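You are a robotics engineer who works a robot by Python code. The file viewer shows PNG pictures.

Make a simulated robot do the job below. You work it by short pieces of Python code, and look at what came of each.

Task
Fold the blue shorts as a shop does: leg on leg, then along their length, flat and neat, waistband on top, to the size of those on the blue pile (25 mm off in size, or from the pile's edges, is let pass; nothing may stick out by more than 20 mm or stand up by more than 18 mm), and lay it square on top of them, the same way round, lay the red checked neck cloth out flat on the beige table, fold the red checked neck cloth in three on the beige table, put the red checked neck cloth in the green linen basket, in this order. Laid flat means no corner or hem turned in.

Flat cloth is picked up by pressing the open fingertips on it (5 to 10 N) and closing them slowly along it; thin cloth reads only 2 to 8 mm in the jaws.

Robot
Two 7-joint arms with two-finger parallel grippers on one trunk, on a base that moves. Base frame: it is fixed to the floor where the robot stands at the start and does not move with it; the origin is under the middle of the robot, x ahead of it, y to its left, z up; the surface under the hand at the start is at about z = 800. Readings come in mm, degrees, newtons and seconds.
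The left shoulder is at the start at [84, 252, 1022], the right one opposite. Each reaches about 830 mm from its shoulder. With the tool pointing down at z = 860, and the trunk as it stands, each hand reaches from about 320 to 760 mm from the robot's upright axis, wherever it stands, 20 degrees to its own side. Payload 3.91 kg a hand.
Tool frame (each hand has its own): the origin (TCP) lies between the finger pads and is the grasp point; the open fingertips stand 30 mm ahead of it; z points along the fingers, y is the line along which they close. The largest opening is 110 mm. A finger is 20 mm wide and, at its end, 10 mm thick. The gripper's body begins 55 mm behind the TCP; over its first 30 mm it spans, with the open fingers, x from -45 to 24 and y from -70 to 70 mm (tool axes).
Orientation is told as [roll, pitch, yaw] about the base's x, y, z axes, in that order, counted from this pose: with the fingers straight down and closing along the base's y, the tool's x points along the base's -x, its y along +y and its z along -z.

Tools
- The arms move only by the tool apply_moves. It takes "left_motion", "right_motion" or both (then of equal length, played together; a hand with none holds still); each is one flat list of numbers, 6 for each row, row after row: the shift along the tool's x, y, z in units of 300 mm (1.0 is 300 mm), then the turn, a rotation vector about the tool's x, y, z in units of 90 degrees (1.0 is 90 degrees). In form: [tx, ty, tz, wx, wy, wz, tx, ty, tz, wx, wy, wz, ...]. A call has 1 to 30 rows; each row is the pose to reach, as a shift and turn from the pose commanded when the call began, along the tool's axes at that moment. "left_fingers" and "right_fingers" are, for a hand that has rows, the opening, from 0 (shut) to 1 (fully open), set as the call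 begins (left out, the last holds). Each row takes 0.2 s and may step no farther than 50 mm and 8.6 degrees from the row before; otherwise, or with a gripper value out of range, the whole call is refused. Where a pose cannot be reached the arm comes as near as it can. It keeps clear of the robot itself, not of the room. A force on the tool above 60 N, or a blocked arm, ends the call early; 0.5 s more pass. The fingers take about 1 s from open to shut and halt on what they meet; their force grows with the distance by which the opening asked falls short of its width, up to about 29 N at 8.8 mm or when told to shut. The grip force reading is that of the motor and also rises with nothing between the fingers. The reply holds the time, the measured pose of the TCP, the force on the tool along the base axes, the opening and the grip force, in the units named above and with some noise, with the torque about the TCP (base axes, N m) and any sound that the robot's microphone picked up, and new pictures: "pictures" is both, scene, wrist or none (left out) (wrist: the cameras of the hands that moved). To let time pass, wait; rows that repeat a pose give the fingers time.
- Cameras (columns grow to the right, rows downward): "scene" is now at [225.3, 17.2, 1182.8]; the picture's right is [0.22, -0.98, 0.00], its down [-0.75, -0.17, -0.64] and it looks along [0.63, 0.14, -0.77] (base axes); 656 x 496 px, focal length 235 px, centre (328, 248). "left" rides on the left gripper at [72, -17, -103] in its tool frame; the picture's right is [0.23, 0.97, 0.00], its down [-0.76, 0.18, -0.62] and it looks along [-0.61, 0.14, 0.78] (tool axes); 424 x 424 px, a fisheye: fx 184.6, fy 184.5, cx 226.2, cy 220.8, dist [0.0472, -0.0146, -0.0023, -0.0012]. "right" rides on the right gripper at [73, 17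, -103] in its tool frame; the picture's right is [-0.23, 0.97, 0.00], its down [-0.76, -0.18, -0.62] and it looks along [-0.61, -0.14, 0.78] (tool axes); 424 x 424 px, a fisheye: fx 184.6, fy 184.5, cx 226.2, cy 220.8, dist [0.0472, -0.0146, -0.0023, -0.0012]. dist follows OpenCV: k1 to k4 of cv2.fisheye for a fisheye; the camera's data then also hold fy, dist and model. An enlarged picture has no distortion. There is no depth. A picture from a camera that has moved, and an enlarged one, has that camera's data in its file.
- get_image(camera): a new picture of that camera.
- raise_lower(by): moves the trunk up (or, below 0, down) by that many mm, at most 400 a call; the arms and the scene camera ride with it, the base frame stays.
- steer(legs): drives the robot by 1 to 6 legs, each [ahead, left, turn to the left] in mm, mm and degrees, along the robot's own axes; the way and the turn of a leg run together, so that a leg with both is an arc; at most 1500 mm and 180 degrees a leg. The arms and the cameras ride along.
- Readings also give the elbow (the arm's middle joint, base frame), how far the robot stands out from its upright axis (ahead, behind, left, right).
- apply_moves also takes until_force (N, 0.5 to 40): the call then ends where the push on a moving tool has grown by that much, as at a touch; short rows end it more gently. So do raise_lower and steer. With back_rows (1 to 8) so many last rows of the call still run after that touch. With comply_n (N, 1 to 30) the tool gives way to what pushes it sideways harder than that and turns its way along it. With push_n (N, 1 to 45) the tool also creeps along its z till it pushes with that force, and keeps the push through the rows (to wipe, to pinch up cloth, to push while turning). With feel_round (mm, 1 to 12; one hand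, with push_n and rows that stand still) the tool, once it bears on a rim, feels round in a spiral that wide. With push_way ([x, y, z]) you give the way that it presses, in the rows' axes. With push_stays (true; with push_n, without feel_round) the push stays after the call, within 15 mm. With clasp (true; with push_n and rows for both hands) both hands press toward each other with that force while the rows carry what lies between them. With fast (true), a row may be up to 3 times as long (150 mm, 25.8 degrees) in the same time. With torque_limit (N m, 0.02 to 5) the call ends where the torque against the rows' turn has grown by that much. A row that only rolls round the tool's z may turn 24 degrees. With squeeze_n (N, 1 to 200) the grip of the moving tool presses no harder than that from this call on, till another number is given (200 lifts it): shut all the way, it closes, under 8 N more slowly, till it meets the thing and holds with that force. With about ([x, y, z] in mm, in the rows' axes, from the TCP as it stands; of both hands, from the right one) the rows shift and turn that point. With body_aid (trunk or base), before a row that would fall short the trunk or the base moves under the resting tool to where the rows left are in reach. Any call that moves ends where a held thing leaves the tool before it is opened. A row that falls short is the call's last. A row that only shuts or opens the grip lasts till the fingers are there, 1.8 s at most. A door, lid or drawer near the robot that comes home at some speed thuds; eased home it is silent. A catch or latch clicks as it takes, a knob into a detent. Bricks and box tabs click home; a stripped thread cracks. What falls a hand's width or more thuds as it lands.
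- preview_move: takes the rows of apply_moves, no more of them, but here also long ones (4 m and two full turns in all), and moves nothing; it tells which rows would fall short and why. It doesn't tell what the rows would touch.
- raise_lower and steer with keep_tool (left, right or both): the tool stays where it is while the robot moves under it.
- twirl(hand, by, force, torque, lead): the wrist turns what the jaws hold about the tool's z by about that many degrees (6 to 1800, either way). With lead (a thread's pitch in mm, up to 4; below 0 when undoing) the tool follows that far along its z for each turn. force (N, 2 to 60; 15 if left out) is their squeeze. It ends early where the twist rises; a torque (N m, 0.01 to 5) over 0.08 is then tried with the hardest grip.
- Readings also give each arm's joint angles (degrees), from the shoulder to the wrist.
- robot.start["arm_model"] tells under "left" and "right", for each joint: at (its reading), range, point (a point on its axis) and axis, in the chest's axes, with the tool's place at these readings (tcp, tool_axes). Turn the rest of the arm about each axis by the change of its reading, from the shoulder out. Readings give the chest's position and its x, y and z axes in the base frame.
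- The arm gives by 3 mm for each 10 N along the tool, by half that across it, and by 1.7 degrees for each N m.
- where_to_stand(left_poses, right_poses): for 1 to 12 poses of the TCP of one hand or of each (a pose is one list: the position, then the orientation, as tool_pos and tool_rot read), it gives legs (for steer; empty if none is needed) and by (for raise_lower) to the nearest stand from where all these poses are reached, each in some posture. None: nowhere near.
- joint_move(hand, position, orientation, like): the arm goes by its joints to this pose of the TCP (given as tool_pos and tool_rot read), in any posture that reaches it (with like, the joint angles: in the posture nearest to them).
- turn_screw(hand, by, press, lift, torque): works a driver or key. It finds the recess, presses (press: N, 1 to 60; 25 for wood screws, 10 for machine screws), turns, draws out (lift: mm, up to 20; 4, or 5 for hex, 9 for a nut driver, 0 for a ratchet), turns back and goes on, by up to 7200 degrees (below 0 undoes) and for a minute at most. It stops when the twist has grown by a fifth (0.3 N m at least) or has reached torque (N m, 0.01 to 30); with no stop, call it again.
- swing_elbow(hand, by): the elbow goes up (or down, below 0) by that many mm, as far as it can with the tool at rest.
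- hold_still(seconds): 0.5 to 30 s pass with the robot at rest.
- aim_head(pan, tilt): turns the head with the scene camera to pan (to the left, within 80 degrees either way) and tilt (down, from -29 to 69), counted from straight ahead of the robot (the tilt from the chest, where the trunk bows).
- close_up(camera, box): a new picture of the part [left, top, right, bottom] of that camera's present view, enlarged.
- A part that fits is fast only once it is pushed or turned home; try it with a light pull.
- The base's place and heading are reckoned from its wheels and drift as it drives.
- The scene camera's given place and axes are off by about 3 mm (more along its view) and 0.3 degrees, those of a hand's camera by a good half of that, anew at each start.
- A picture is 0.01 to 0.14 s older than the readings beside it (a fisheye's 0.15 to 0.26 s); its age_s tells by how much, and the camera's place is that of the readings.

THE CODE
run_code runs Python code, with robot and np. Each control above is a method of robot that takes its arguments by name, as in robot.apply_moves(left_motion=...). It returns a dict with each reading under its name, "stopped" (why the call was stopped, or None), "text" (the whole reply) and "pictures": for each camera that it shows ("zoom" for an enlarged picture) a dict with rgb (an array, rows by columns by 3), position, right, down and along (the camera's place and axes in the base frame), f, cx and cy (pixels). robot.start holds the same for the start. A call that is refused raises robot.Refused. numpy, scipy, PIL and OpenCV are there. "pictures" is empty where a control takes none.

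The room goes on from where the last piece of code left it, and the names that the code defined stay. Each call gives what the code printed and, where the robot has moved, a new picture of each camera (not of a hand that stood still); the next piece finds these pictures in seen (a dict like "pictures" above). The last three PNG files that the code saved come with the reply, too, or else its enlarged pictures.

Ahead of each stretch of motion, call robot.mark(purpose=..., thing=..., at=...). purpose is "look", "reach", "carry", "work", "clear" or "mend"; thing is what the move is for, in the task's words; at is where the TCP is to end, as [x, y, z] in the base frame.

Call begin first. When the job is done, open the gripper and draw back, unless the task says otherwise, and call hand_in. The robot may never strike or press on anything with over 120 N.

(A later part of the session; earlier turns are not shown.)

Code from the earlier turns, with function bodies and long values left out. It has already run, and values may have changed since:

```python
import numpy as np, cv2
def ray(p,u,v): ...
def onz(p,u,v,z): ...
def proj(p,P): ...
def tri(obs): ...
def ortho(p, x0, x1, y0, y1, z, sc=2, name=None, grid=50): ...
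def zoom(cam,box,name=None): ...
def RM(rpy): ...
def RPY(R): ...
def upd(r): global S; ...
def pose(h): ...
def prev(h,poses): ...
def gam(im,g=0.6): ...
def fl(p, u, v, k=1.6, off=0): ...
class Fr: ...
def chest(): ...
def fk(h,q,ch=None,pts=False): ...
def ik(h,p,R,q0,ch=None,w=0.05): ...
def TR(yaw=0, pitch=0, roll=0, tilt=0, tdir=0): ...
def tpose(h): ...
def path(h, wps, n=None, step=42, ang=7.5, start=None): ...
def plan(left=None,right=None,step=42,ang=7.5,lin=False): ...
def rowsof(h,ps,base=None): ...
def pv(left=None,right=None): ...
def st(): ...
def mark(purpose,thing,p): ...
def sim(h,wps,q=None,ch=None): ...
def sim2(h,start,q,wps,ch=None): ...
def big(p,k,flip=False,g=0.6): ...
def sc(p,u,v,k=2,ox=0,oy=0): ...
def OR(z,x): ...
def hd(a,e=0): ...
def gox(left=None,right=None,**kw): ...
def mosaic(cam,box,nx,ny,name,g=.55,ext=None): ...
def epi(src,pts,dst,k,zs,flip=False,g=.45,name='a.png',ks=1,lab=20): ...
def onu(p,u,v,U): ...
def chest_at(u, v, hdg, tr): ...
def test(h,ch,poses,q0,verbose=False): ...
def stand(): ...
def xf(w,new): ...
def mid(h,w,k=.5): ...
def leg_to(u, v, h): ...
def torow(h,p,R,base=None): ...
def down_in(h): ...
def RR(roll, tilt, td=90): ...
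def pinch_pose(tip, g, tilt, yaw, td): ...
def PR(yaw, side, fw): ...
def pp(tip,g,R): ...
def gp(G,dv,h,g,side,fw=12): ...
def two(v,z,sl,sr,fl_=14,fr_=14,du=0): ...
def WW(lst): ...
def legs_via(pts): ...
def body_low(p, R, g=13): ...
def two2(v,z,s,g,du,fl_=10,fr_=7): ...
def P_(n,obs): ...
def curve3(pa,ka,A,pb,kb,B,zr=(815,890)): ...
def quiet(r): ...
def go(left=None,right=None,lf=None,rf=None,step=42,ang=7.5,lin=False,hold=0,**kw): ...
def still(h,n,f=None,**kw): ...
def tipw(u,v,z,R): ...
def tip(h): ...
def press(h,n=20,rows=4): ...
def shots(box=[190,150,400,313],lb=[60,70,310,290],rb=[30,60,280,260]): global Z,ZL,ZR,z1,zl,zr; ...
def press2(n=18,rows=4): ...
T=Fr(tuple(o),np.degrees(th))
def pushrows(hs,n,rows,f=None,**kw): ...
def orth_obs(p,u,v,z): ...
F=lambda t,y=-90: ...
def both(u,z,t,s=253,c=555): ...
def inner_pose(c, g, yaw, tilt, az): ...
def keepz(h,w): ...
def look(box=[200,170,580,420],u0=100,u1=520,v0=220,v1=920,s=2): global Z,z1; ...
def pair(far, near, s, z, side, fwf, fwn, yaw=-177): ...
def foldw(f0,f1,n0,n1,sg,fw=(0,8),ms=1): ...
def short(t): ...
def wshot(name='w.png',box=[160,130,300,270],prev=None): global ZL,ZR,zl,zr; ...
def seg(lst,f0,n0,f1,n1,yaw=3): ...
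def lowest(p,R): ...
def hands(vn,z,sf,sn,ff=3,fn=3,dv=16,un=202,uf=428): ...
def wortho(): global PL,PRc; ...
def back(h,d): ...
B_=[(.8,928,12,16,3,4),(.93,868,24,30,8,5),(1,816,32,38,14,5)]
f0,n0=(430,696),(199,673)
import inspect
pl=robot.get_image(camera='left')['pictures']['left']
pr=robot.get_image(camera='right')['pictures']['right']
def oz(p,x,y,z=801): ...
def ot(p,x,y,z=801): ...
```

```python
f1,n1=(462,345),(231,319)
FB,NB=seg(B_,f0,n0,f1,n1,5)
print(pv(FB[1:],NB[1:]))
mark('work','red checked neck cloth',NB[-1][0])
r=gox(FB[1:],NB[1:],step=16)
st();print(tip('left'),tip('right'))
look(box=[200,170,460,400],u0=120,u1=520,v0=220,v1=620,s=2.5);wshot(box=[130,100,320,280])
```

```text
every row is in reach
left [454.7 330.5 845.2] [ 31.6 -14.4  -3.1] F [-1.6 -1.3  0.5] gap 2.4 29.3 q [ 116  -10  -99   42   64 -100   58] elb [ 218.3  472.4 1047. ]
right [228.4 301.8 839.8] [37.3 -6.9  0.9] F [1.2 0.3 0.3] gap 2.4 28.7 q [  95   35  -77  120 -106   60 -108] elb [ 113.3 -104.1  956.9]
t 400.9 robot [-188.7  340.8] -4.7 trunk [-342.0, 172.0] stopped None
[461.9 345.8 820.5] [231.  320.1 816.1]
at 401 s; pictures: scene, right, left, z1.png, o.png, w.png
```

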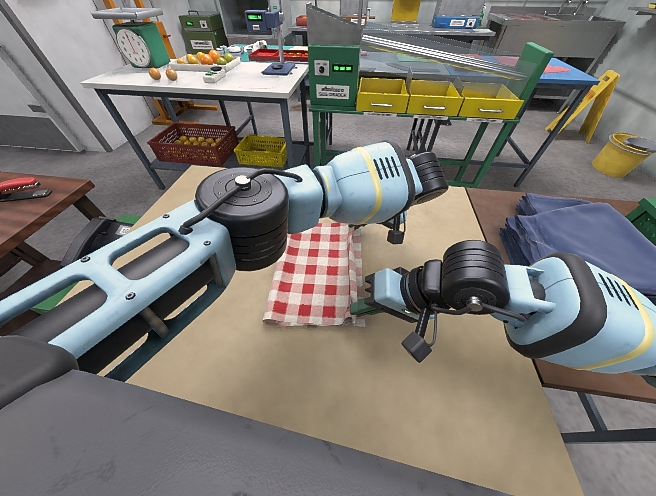

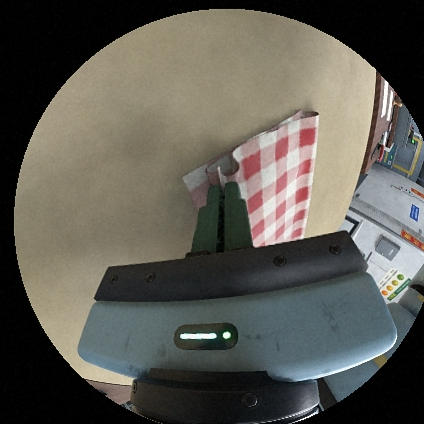

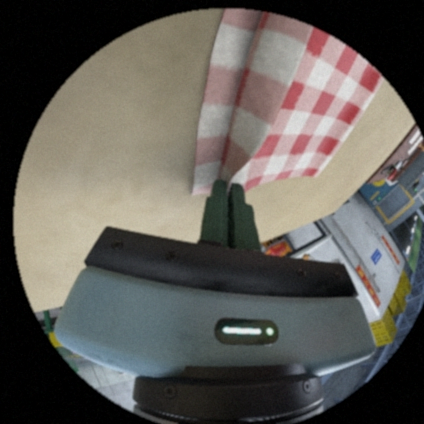

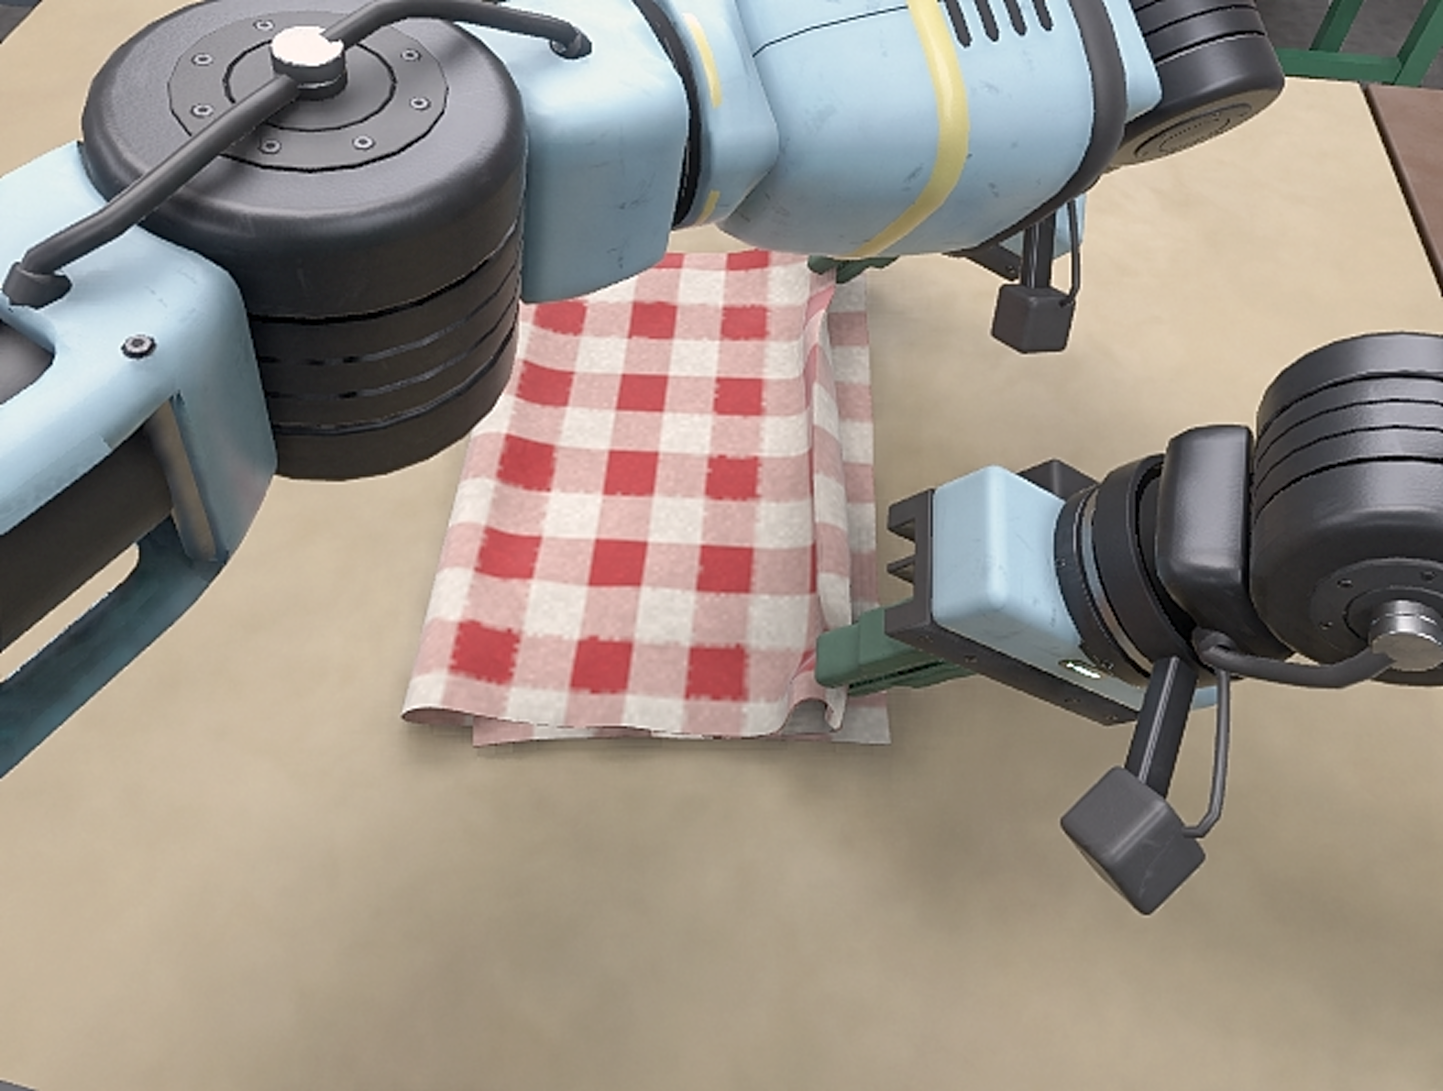

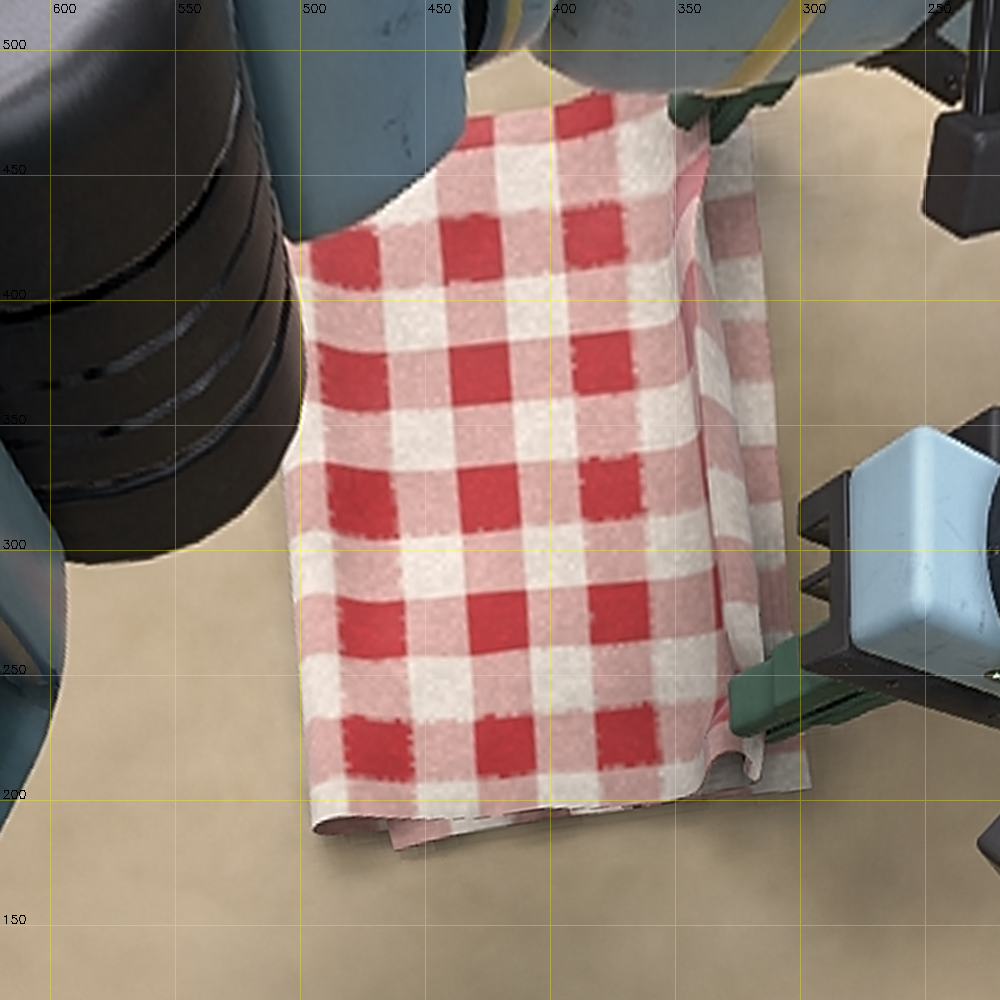

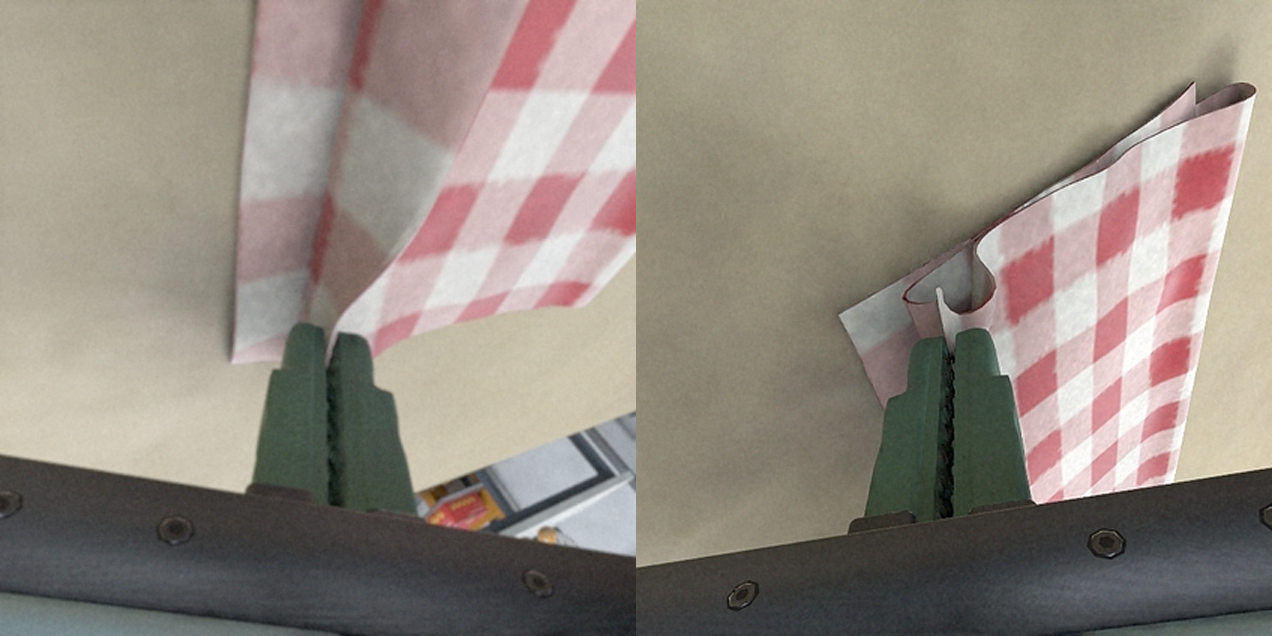

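```python
Lw=[tipw(465,338,816,PR(5,36,14))]
Rw=[tipw(229,312,812,PR(5,44,5))]
print(pv(Lw,Rw))
print([ (lowest(*w), body_low(*w)) for w in (Lw[0],Rw[0])] if True else None)
```

```text
left hand would fall short: row 1 (row 1: the arm would meet the robot's body; short by 4.0 mm and 1.0 degrees; the last pose is in reach with the trunk moved by -50.0 mm; with body_aid the robot looks for a place from which the rows are in reach)
[(836, None), (821, None)]
at 401 s; pictures: scene
```

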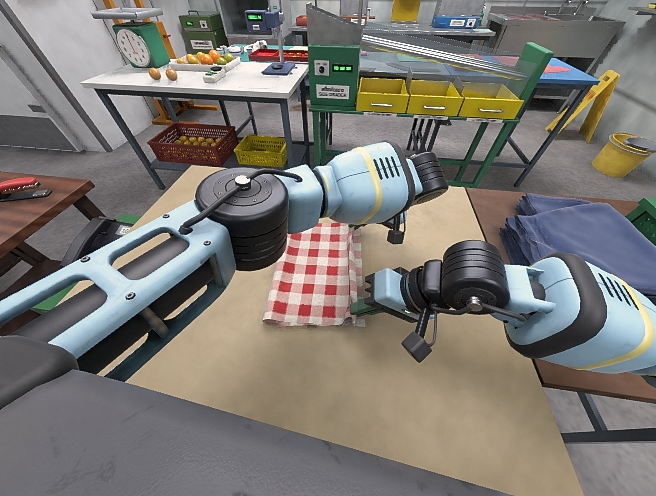

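```python
Lw=[tipw(465,338,817,PR(5,32,15))]
Rw=[tipw(229,312,812,PR(5,43,5))]
t_=pv(Lw,Rw);print(t_)
mark('work','red checked neck cloth',Rw[-1][0])
r=gox(Lw,Rw,step=5,ang=3)
st();print(tip('left'),tip('right'))
look(box=[200,170,460,400],u0=120,u1=520,v0=220,v1=620,s=2.5);wshot(box=[130,100,320,280])
```

```text
every row is in reach
left [456.4 321.5 842. ] [ 32.1 -15.1  -3.5] F [-2.9 -0.8  1. ] gap 2.4 29.0 q [116 -13 -99  38  63 -99  57] elb [ 212.3  457.3 1044. ]
right [227.2 291.8 833.5] [43.1 -7.2 -0. ] F [2.8 0.6 0.5] gap 2.4 28.9 q [  91   39  -76  121 -104   54 -112] elb [  92.6 -121.4  946.1]
t 401.8 robot [-188.7  340.8] -4.7 trunk [-342.0, 172.0] stopped None
[464.  337.  817.5] [229.9 312.3 811.8]
at 402 s; pictures: scene, right, left, z1.png, o.png, w.png
```

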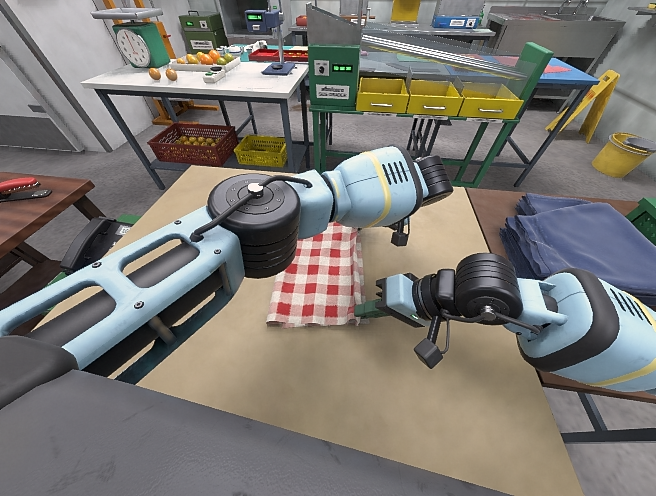

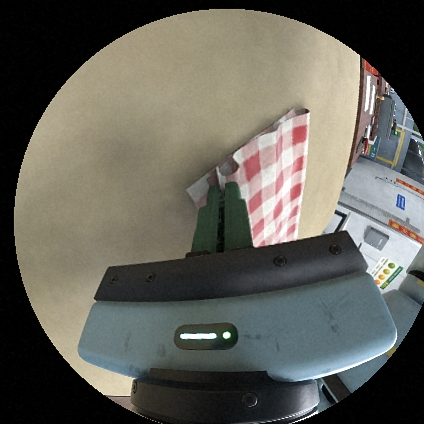

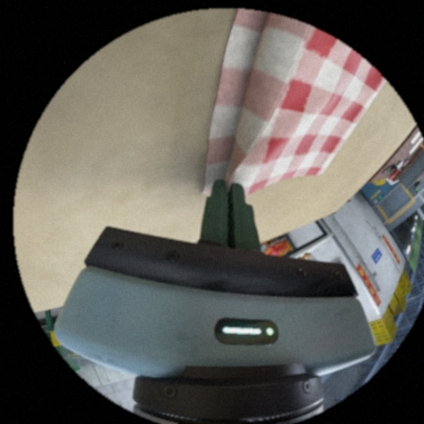

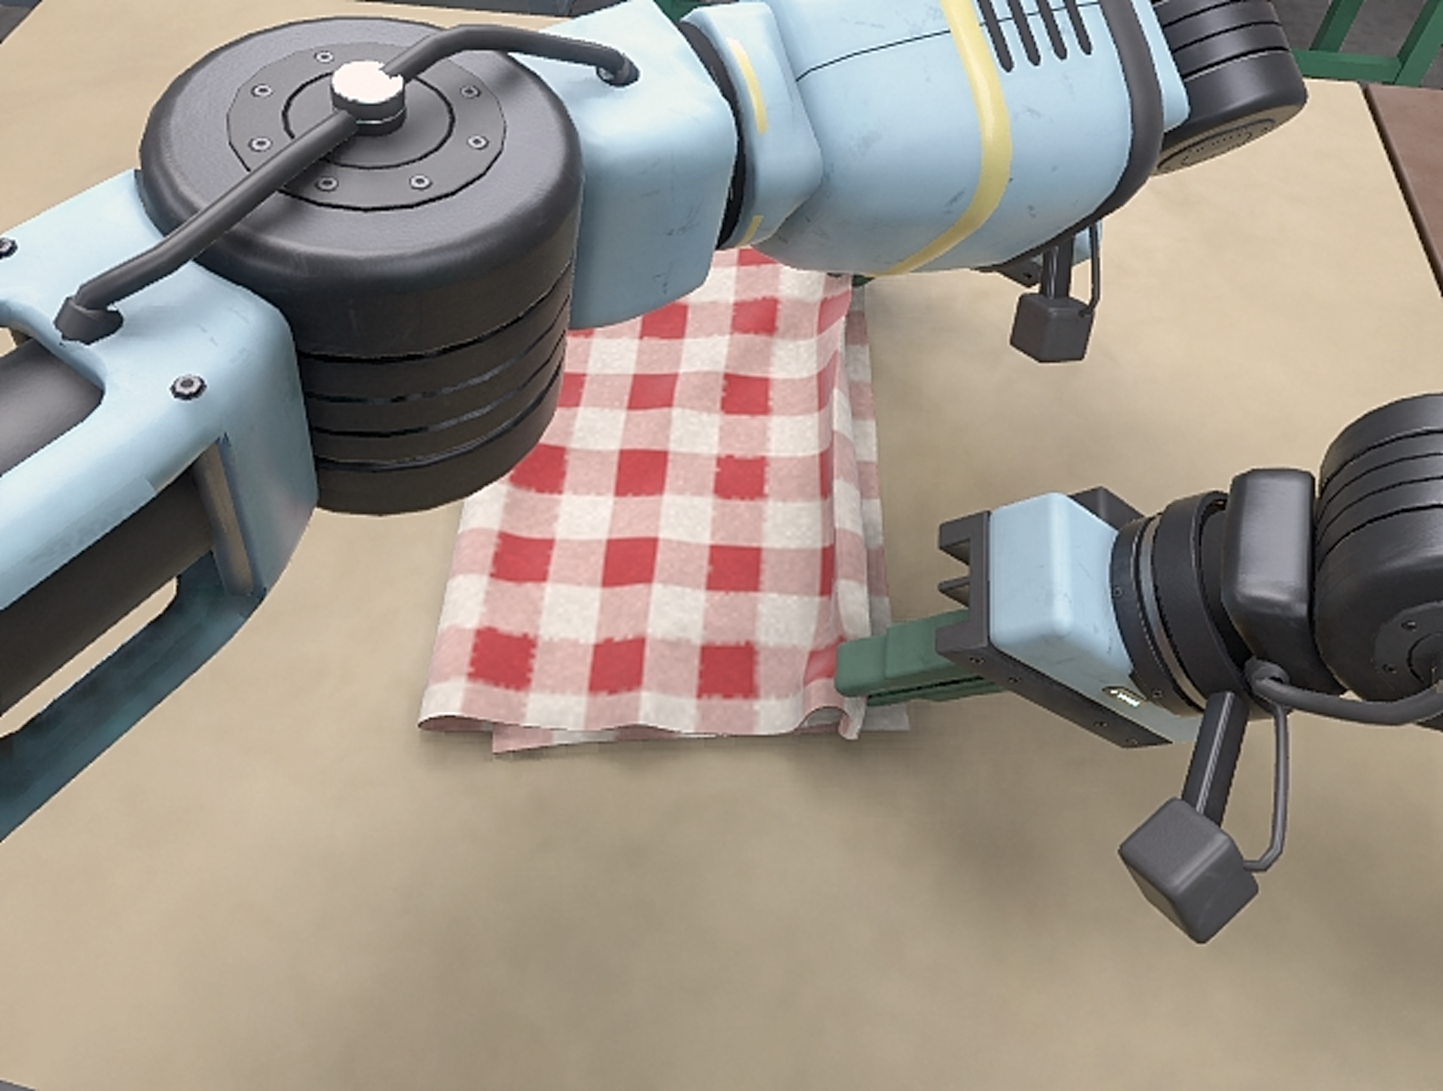

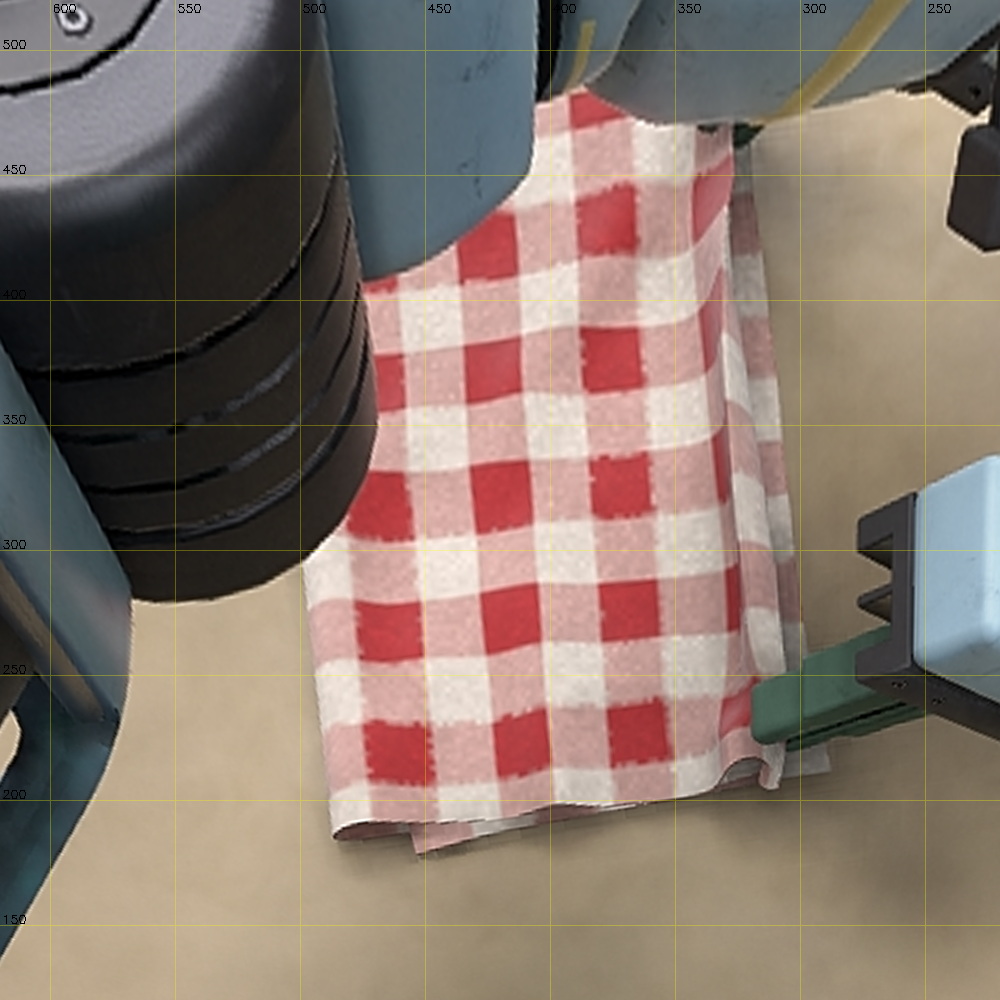

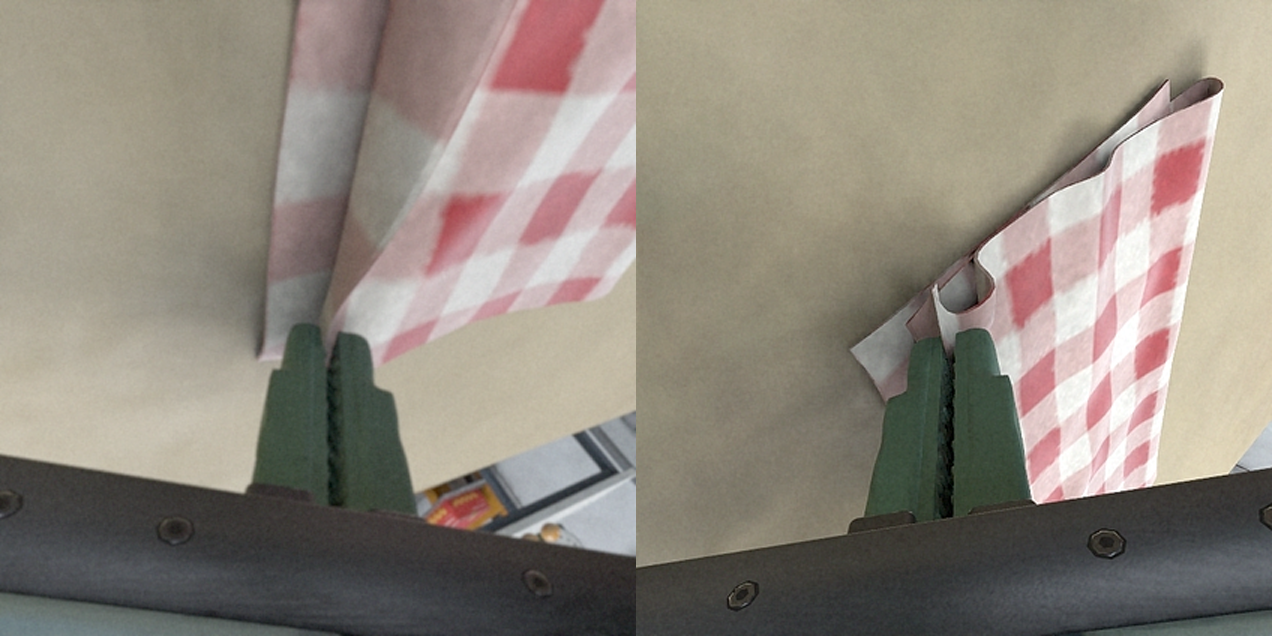

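```python
mark('clear','red checked neck cloth',np.array([225,280,900.]))
Lw=[back('left',5)];Rw=[back('right',7)]
r=gox(Lw,Rw,lf=18,rf=18,squeeze_n=200,hold=1)
st()
Lw=[tipw(474,322,826,PR(5,24,17)),tipw(490,330,870,PR(5,10,14))]
Rw=[tipw(228,285,820,PR(5,40,5)),tipw(222,262,865,PR(5,20,3))]
print(pv(Lw,Rw))
wshot(box=[130,100,320,280])
```

```text
left [455.5 320.  847. ] [ 32.2 -15.6  -4. ] F [ 0.5 -0.7  0.7] gap 18.5 0.1 q [116 -13 -99  39  62 -99  57] elb [ 214.2  460.1 1045.9]
right [225.1 286.4 841.6] [43.  -7.2 -0. ] F [-0.7 -0.1  0.4] gap 18.2 0.0 q [  92   40  -75  122 -103   55 -112] elb [  89.6 -127.   950.1]
t 403.2 robot [-188.7  340.8] -4.7 trunk [-342.0, 172.0] stopped None
every row is in reach
at 403 s; pictures: scene, right, left, w.png
```

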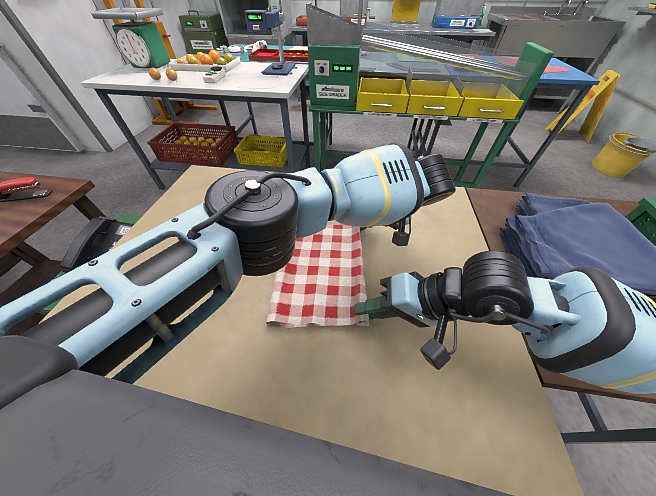

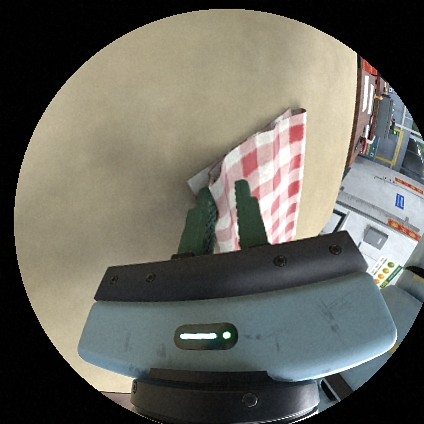

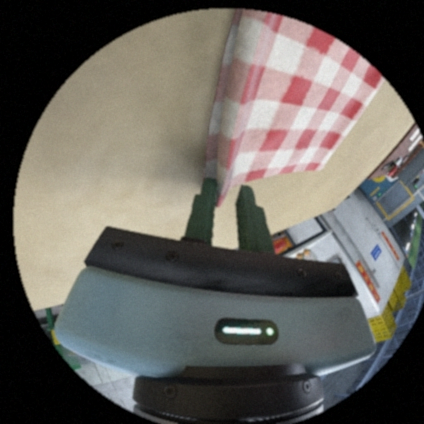

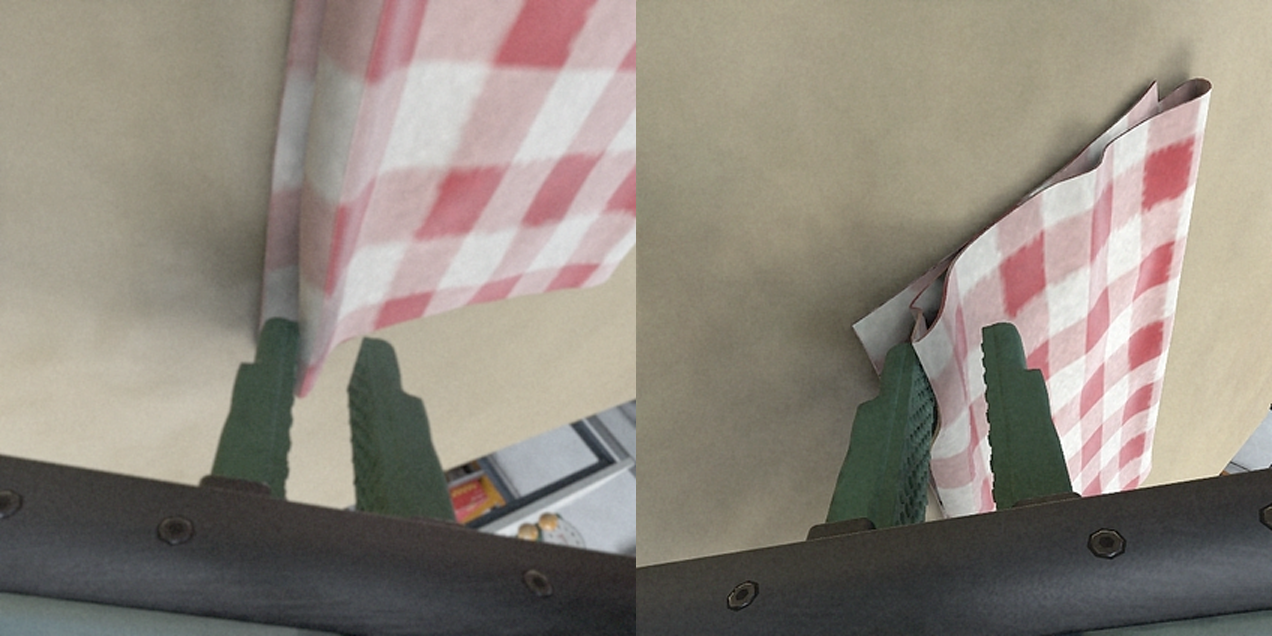

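```python
Lw=[tipw(480,326,823,PR(5,26,18)),tipw(508,322,832,PR(5,18,20)),tipw(520,370,910,PR(5,0,14))]
Rw=[tipw(228,292,819,PR(5,42,5)),tipw(225,268,828,PR(5,34,4)),tipw(205,235,900,PR(5,10,0))]
t_=pv(Lw,Rw);print(t_)
r=gox(Lw,Rw,step=22)
st()
look(box=[200,170,460,400],u0=120,u1=520,v0=220,v1=620,s=2.5);wortho()
```

```text
every row is in reach
left [513.2 370.1 939.9] [ -1.6 -13.9   5.4] F [-0.5 -1.4  0.6] gap 18.5 0.0 q [122   8 -82  52  75 -88  53] elb [ 240.5  577.2 1087.8]
right [205.6 229.1 929.6] [10.1 -1.   5.2] F [ 0.3 -0.2  0.3] gap 18.2 0.1 q [ 116   34  -77  123  -87   91 -102] elb [ 142.5 -100.6 1057.2]
t 405.3 robot [-188.8  340.9] -4.7 trunk [-342.0, 172.0] stopped None
at 405 s; pictures: scene, right, left, z1.png, o.png, w.png
```

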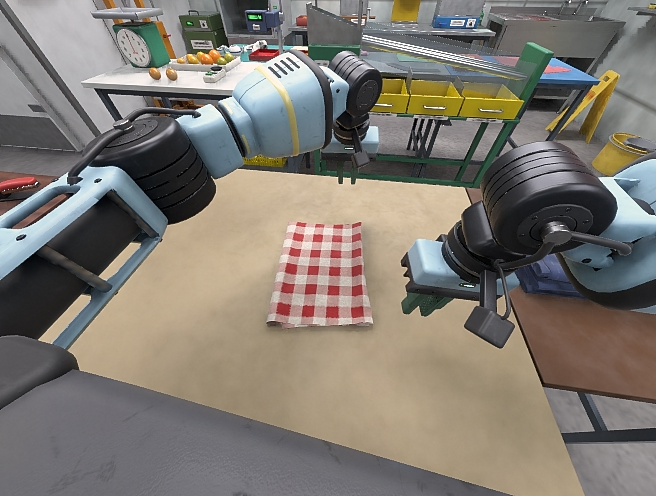

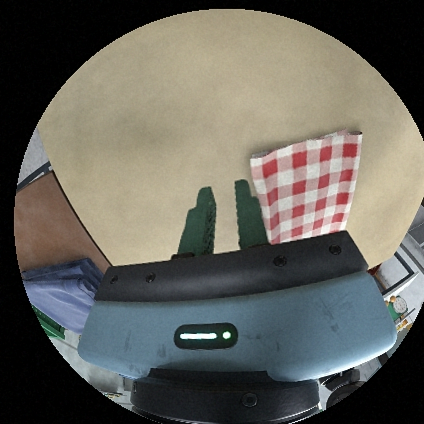

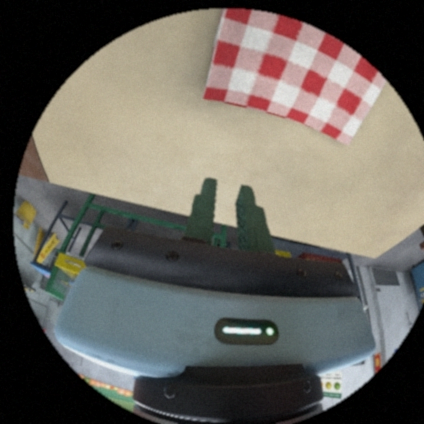

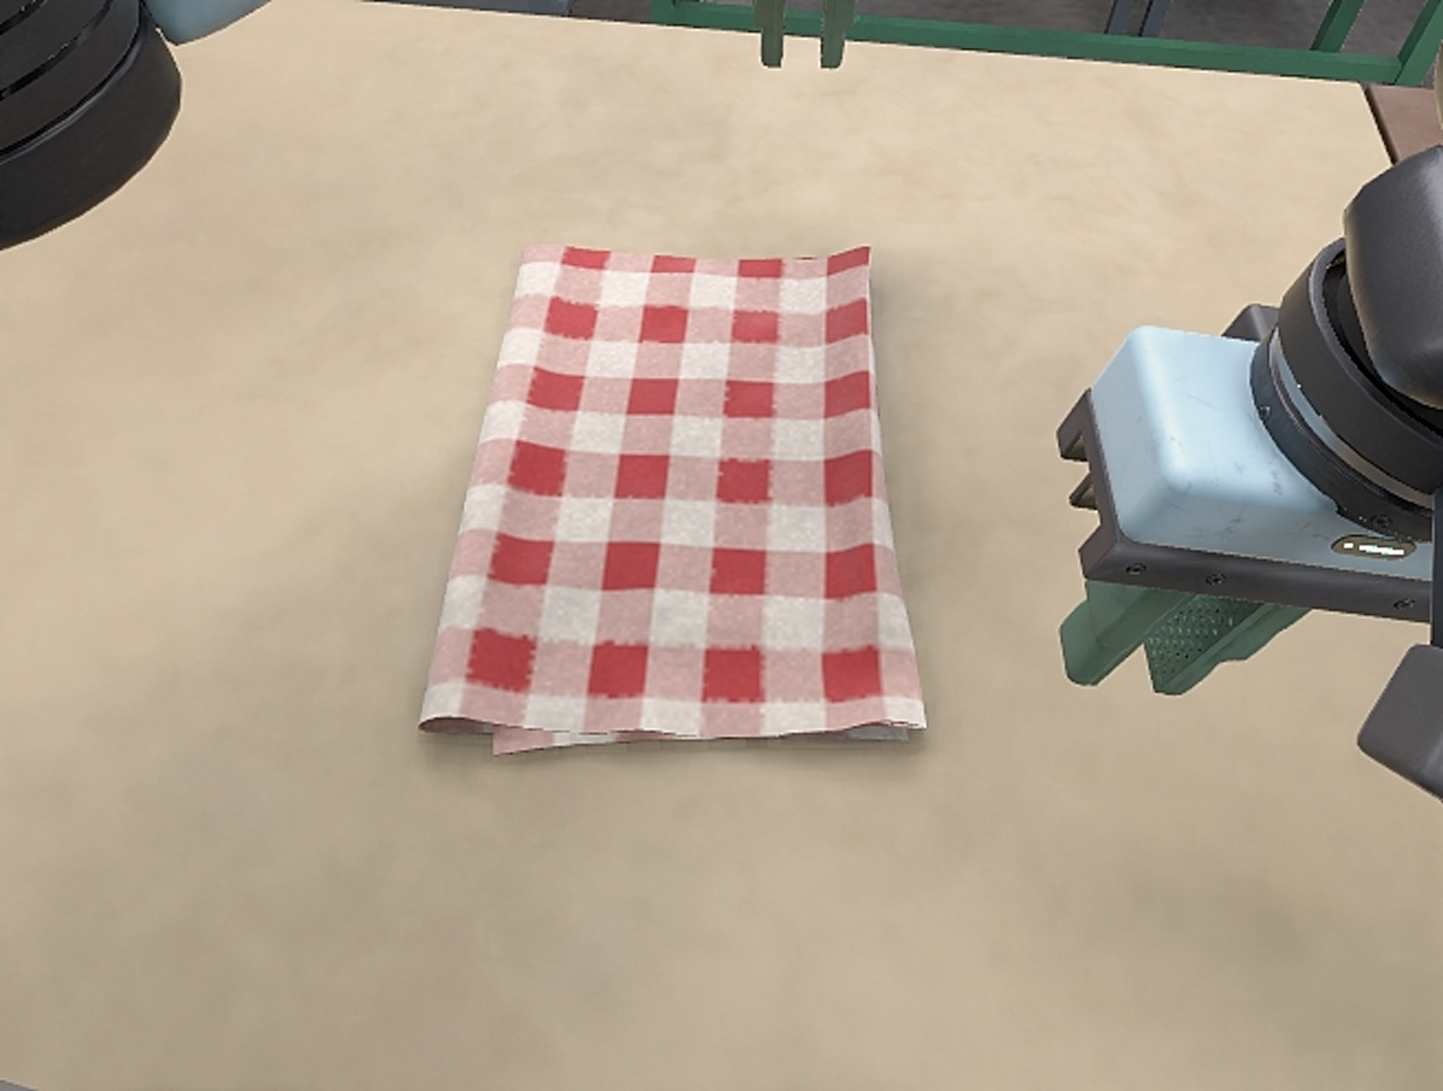

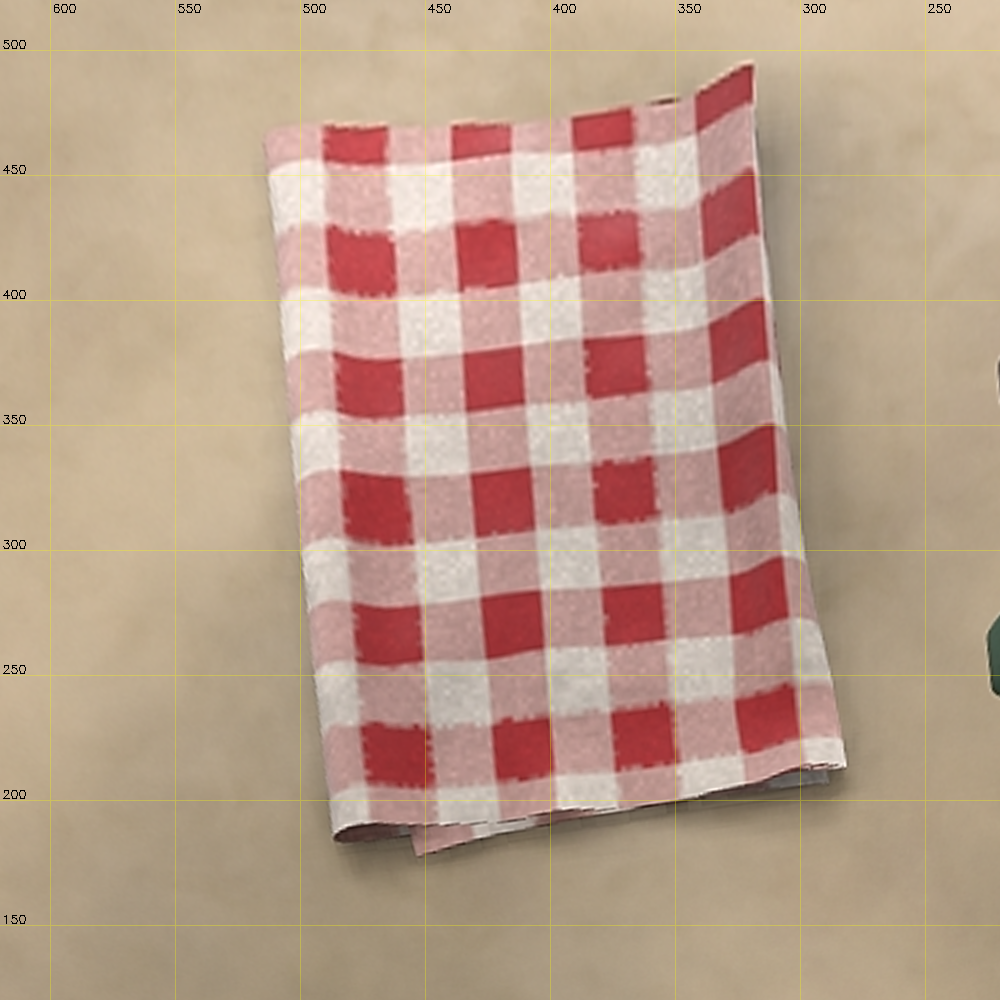

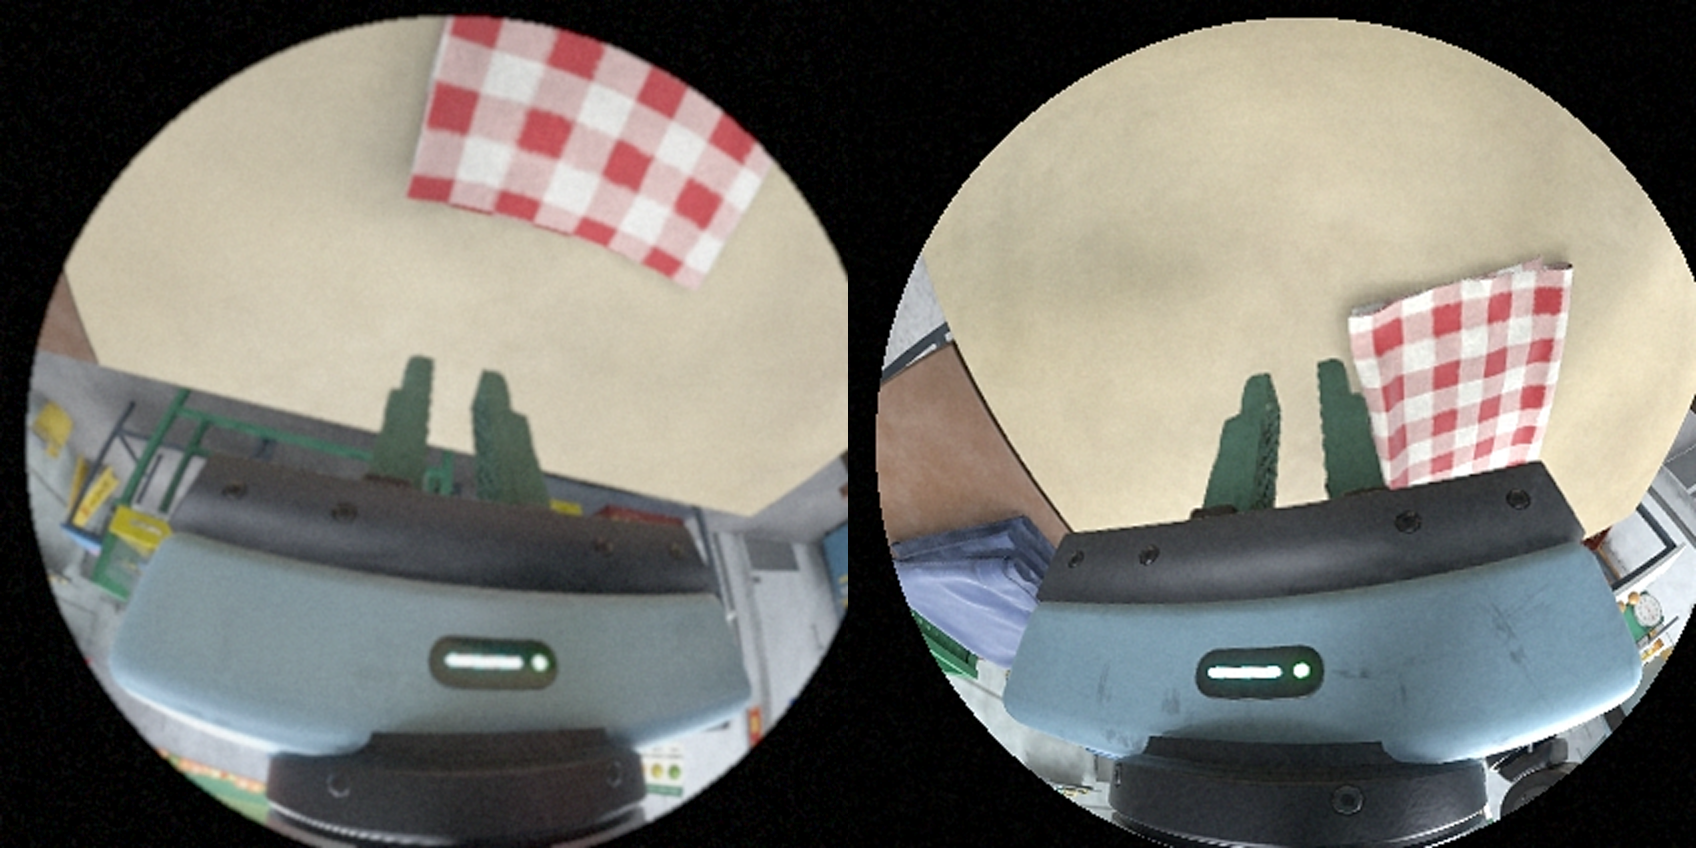

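```python
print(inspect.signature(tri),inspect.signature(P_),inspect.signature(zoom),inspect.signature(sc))
zs=robot.close_up(camera='scene',box=[250,205,390,345])['pictures']['zoom']
zl=robot.close_up(camera='left',box=[180,0,400,165])['pictures']['zoom']
zr=robot.close_up(camera='right',box=[235,115,375,255])['pictures']['zoom']
from PIL import Image
for n,z in (('a.png',zs),('b.png',zl),('c.png',zr)):
    im=Image.fromarray(z['rgb']);print(im.size);im.resize((im.width*2,im.height*2),Image.LANCZOS).save(n)
```

```text
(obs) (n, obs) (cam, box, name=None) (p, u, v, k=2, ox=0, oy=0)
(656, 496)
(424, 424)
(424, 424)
at 405 s; pictures: a.png, b.png, c.png
```

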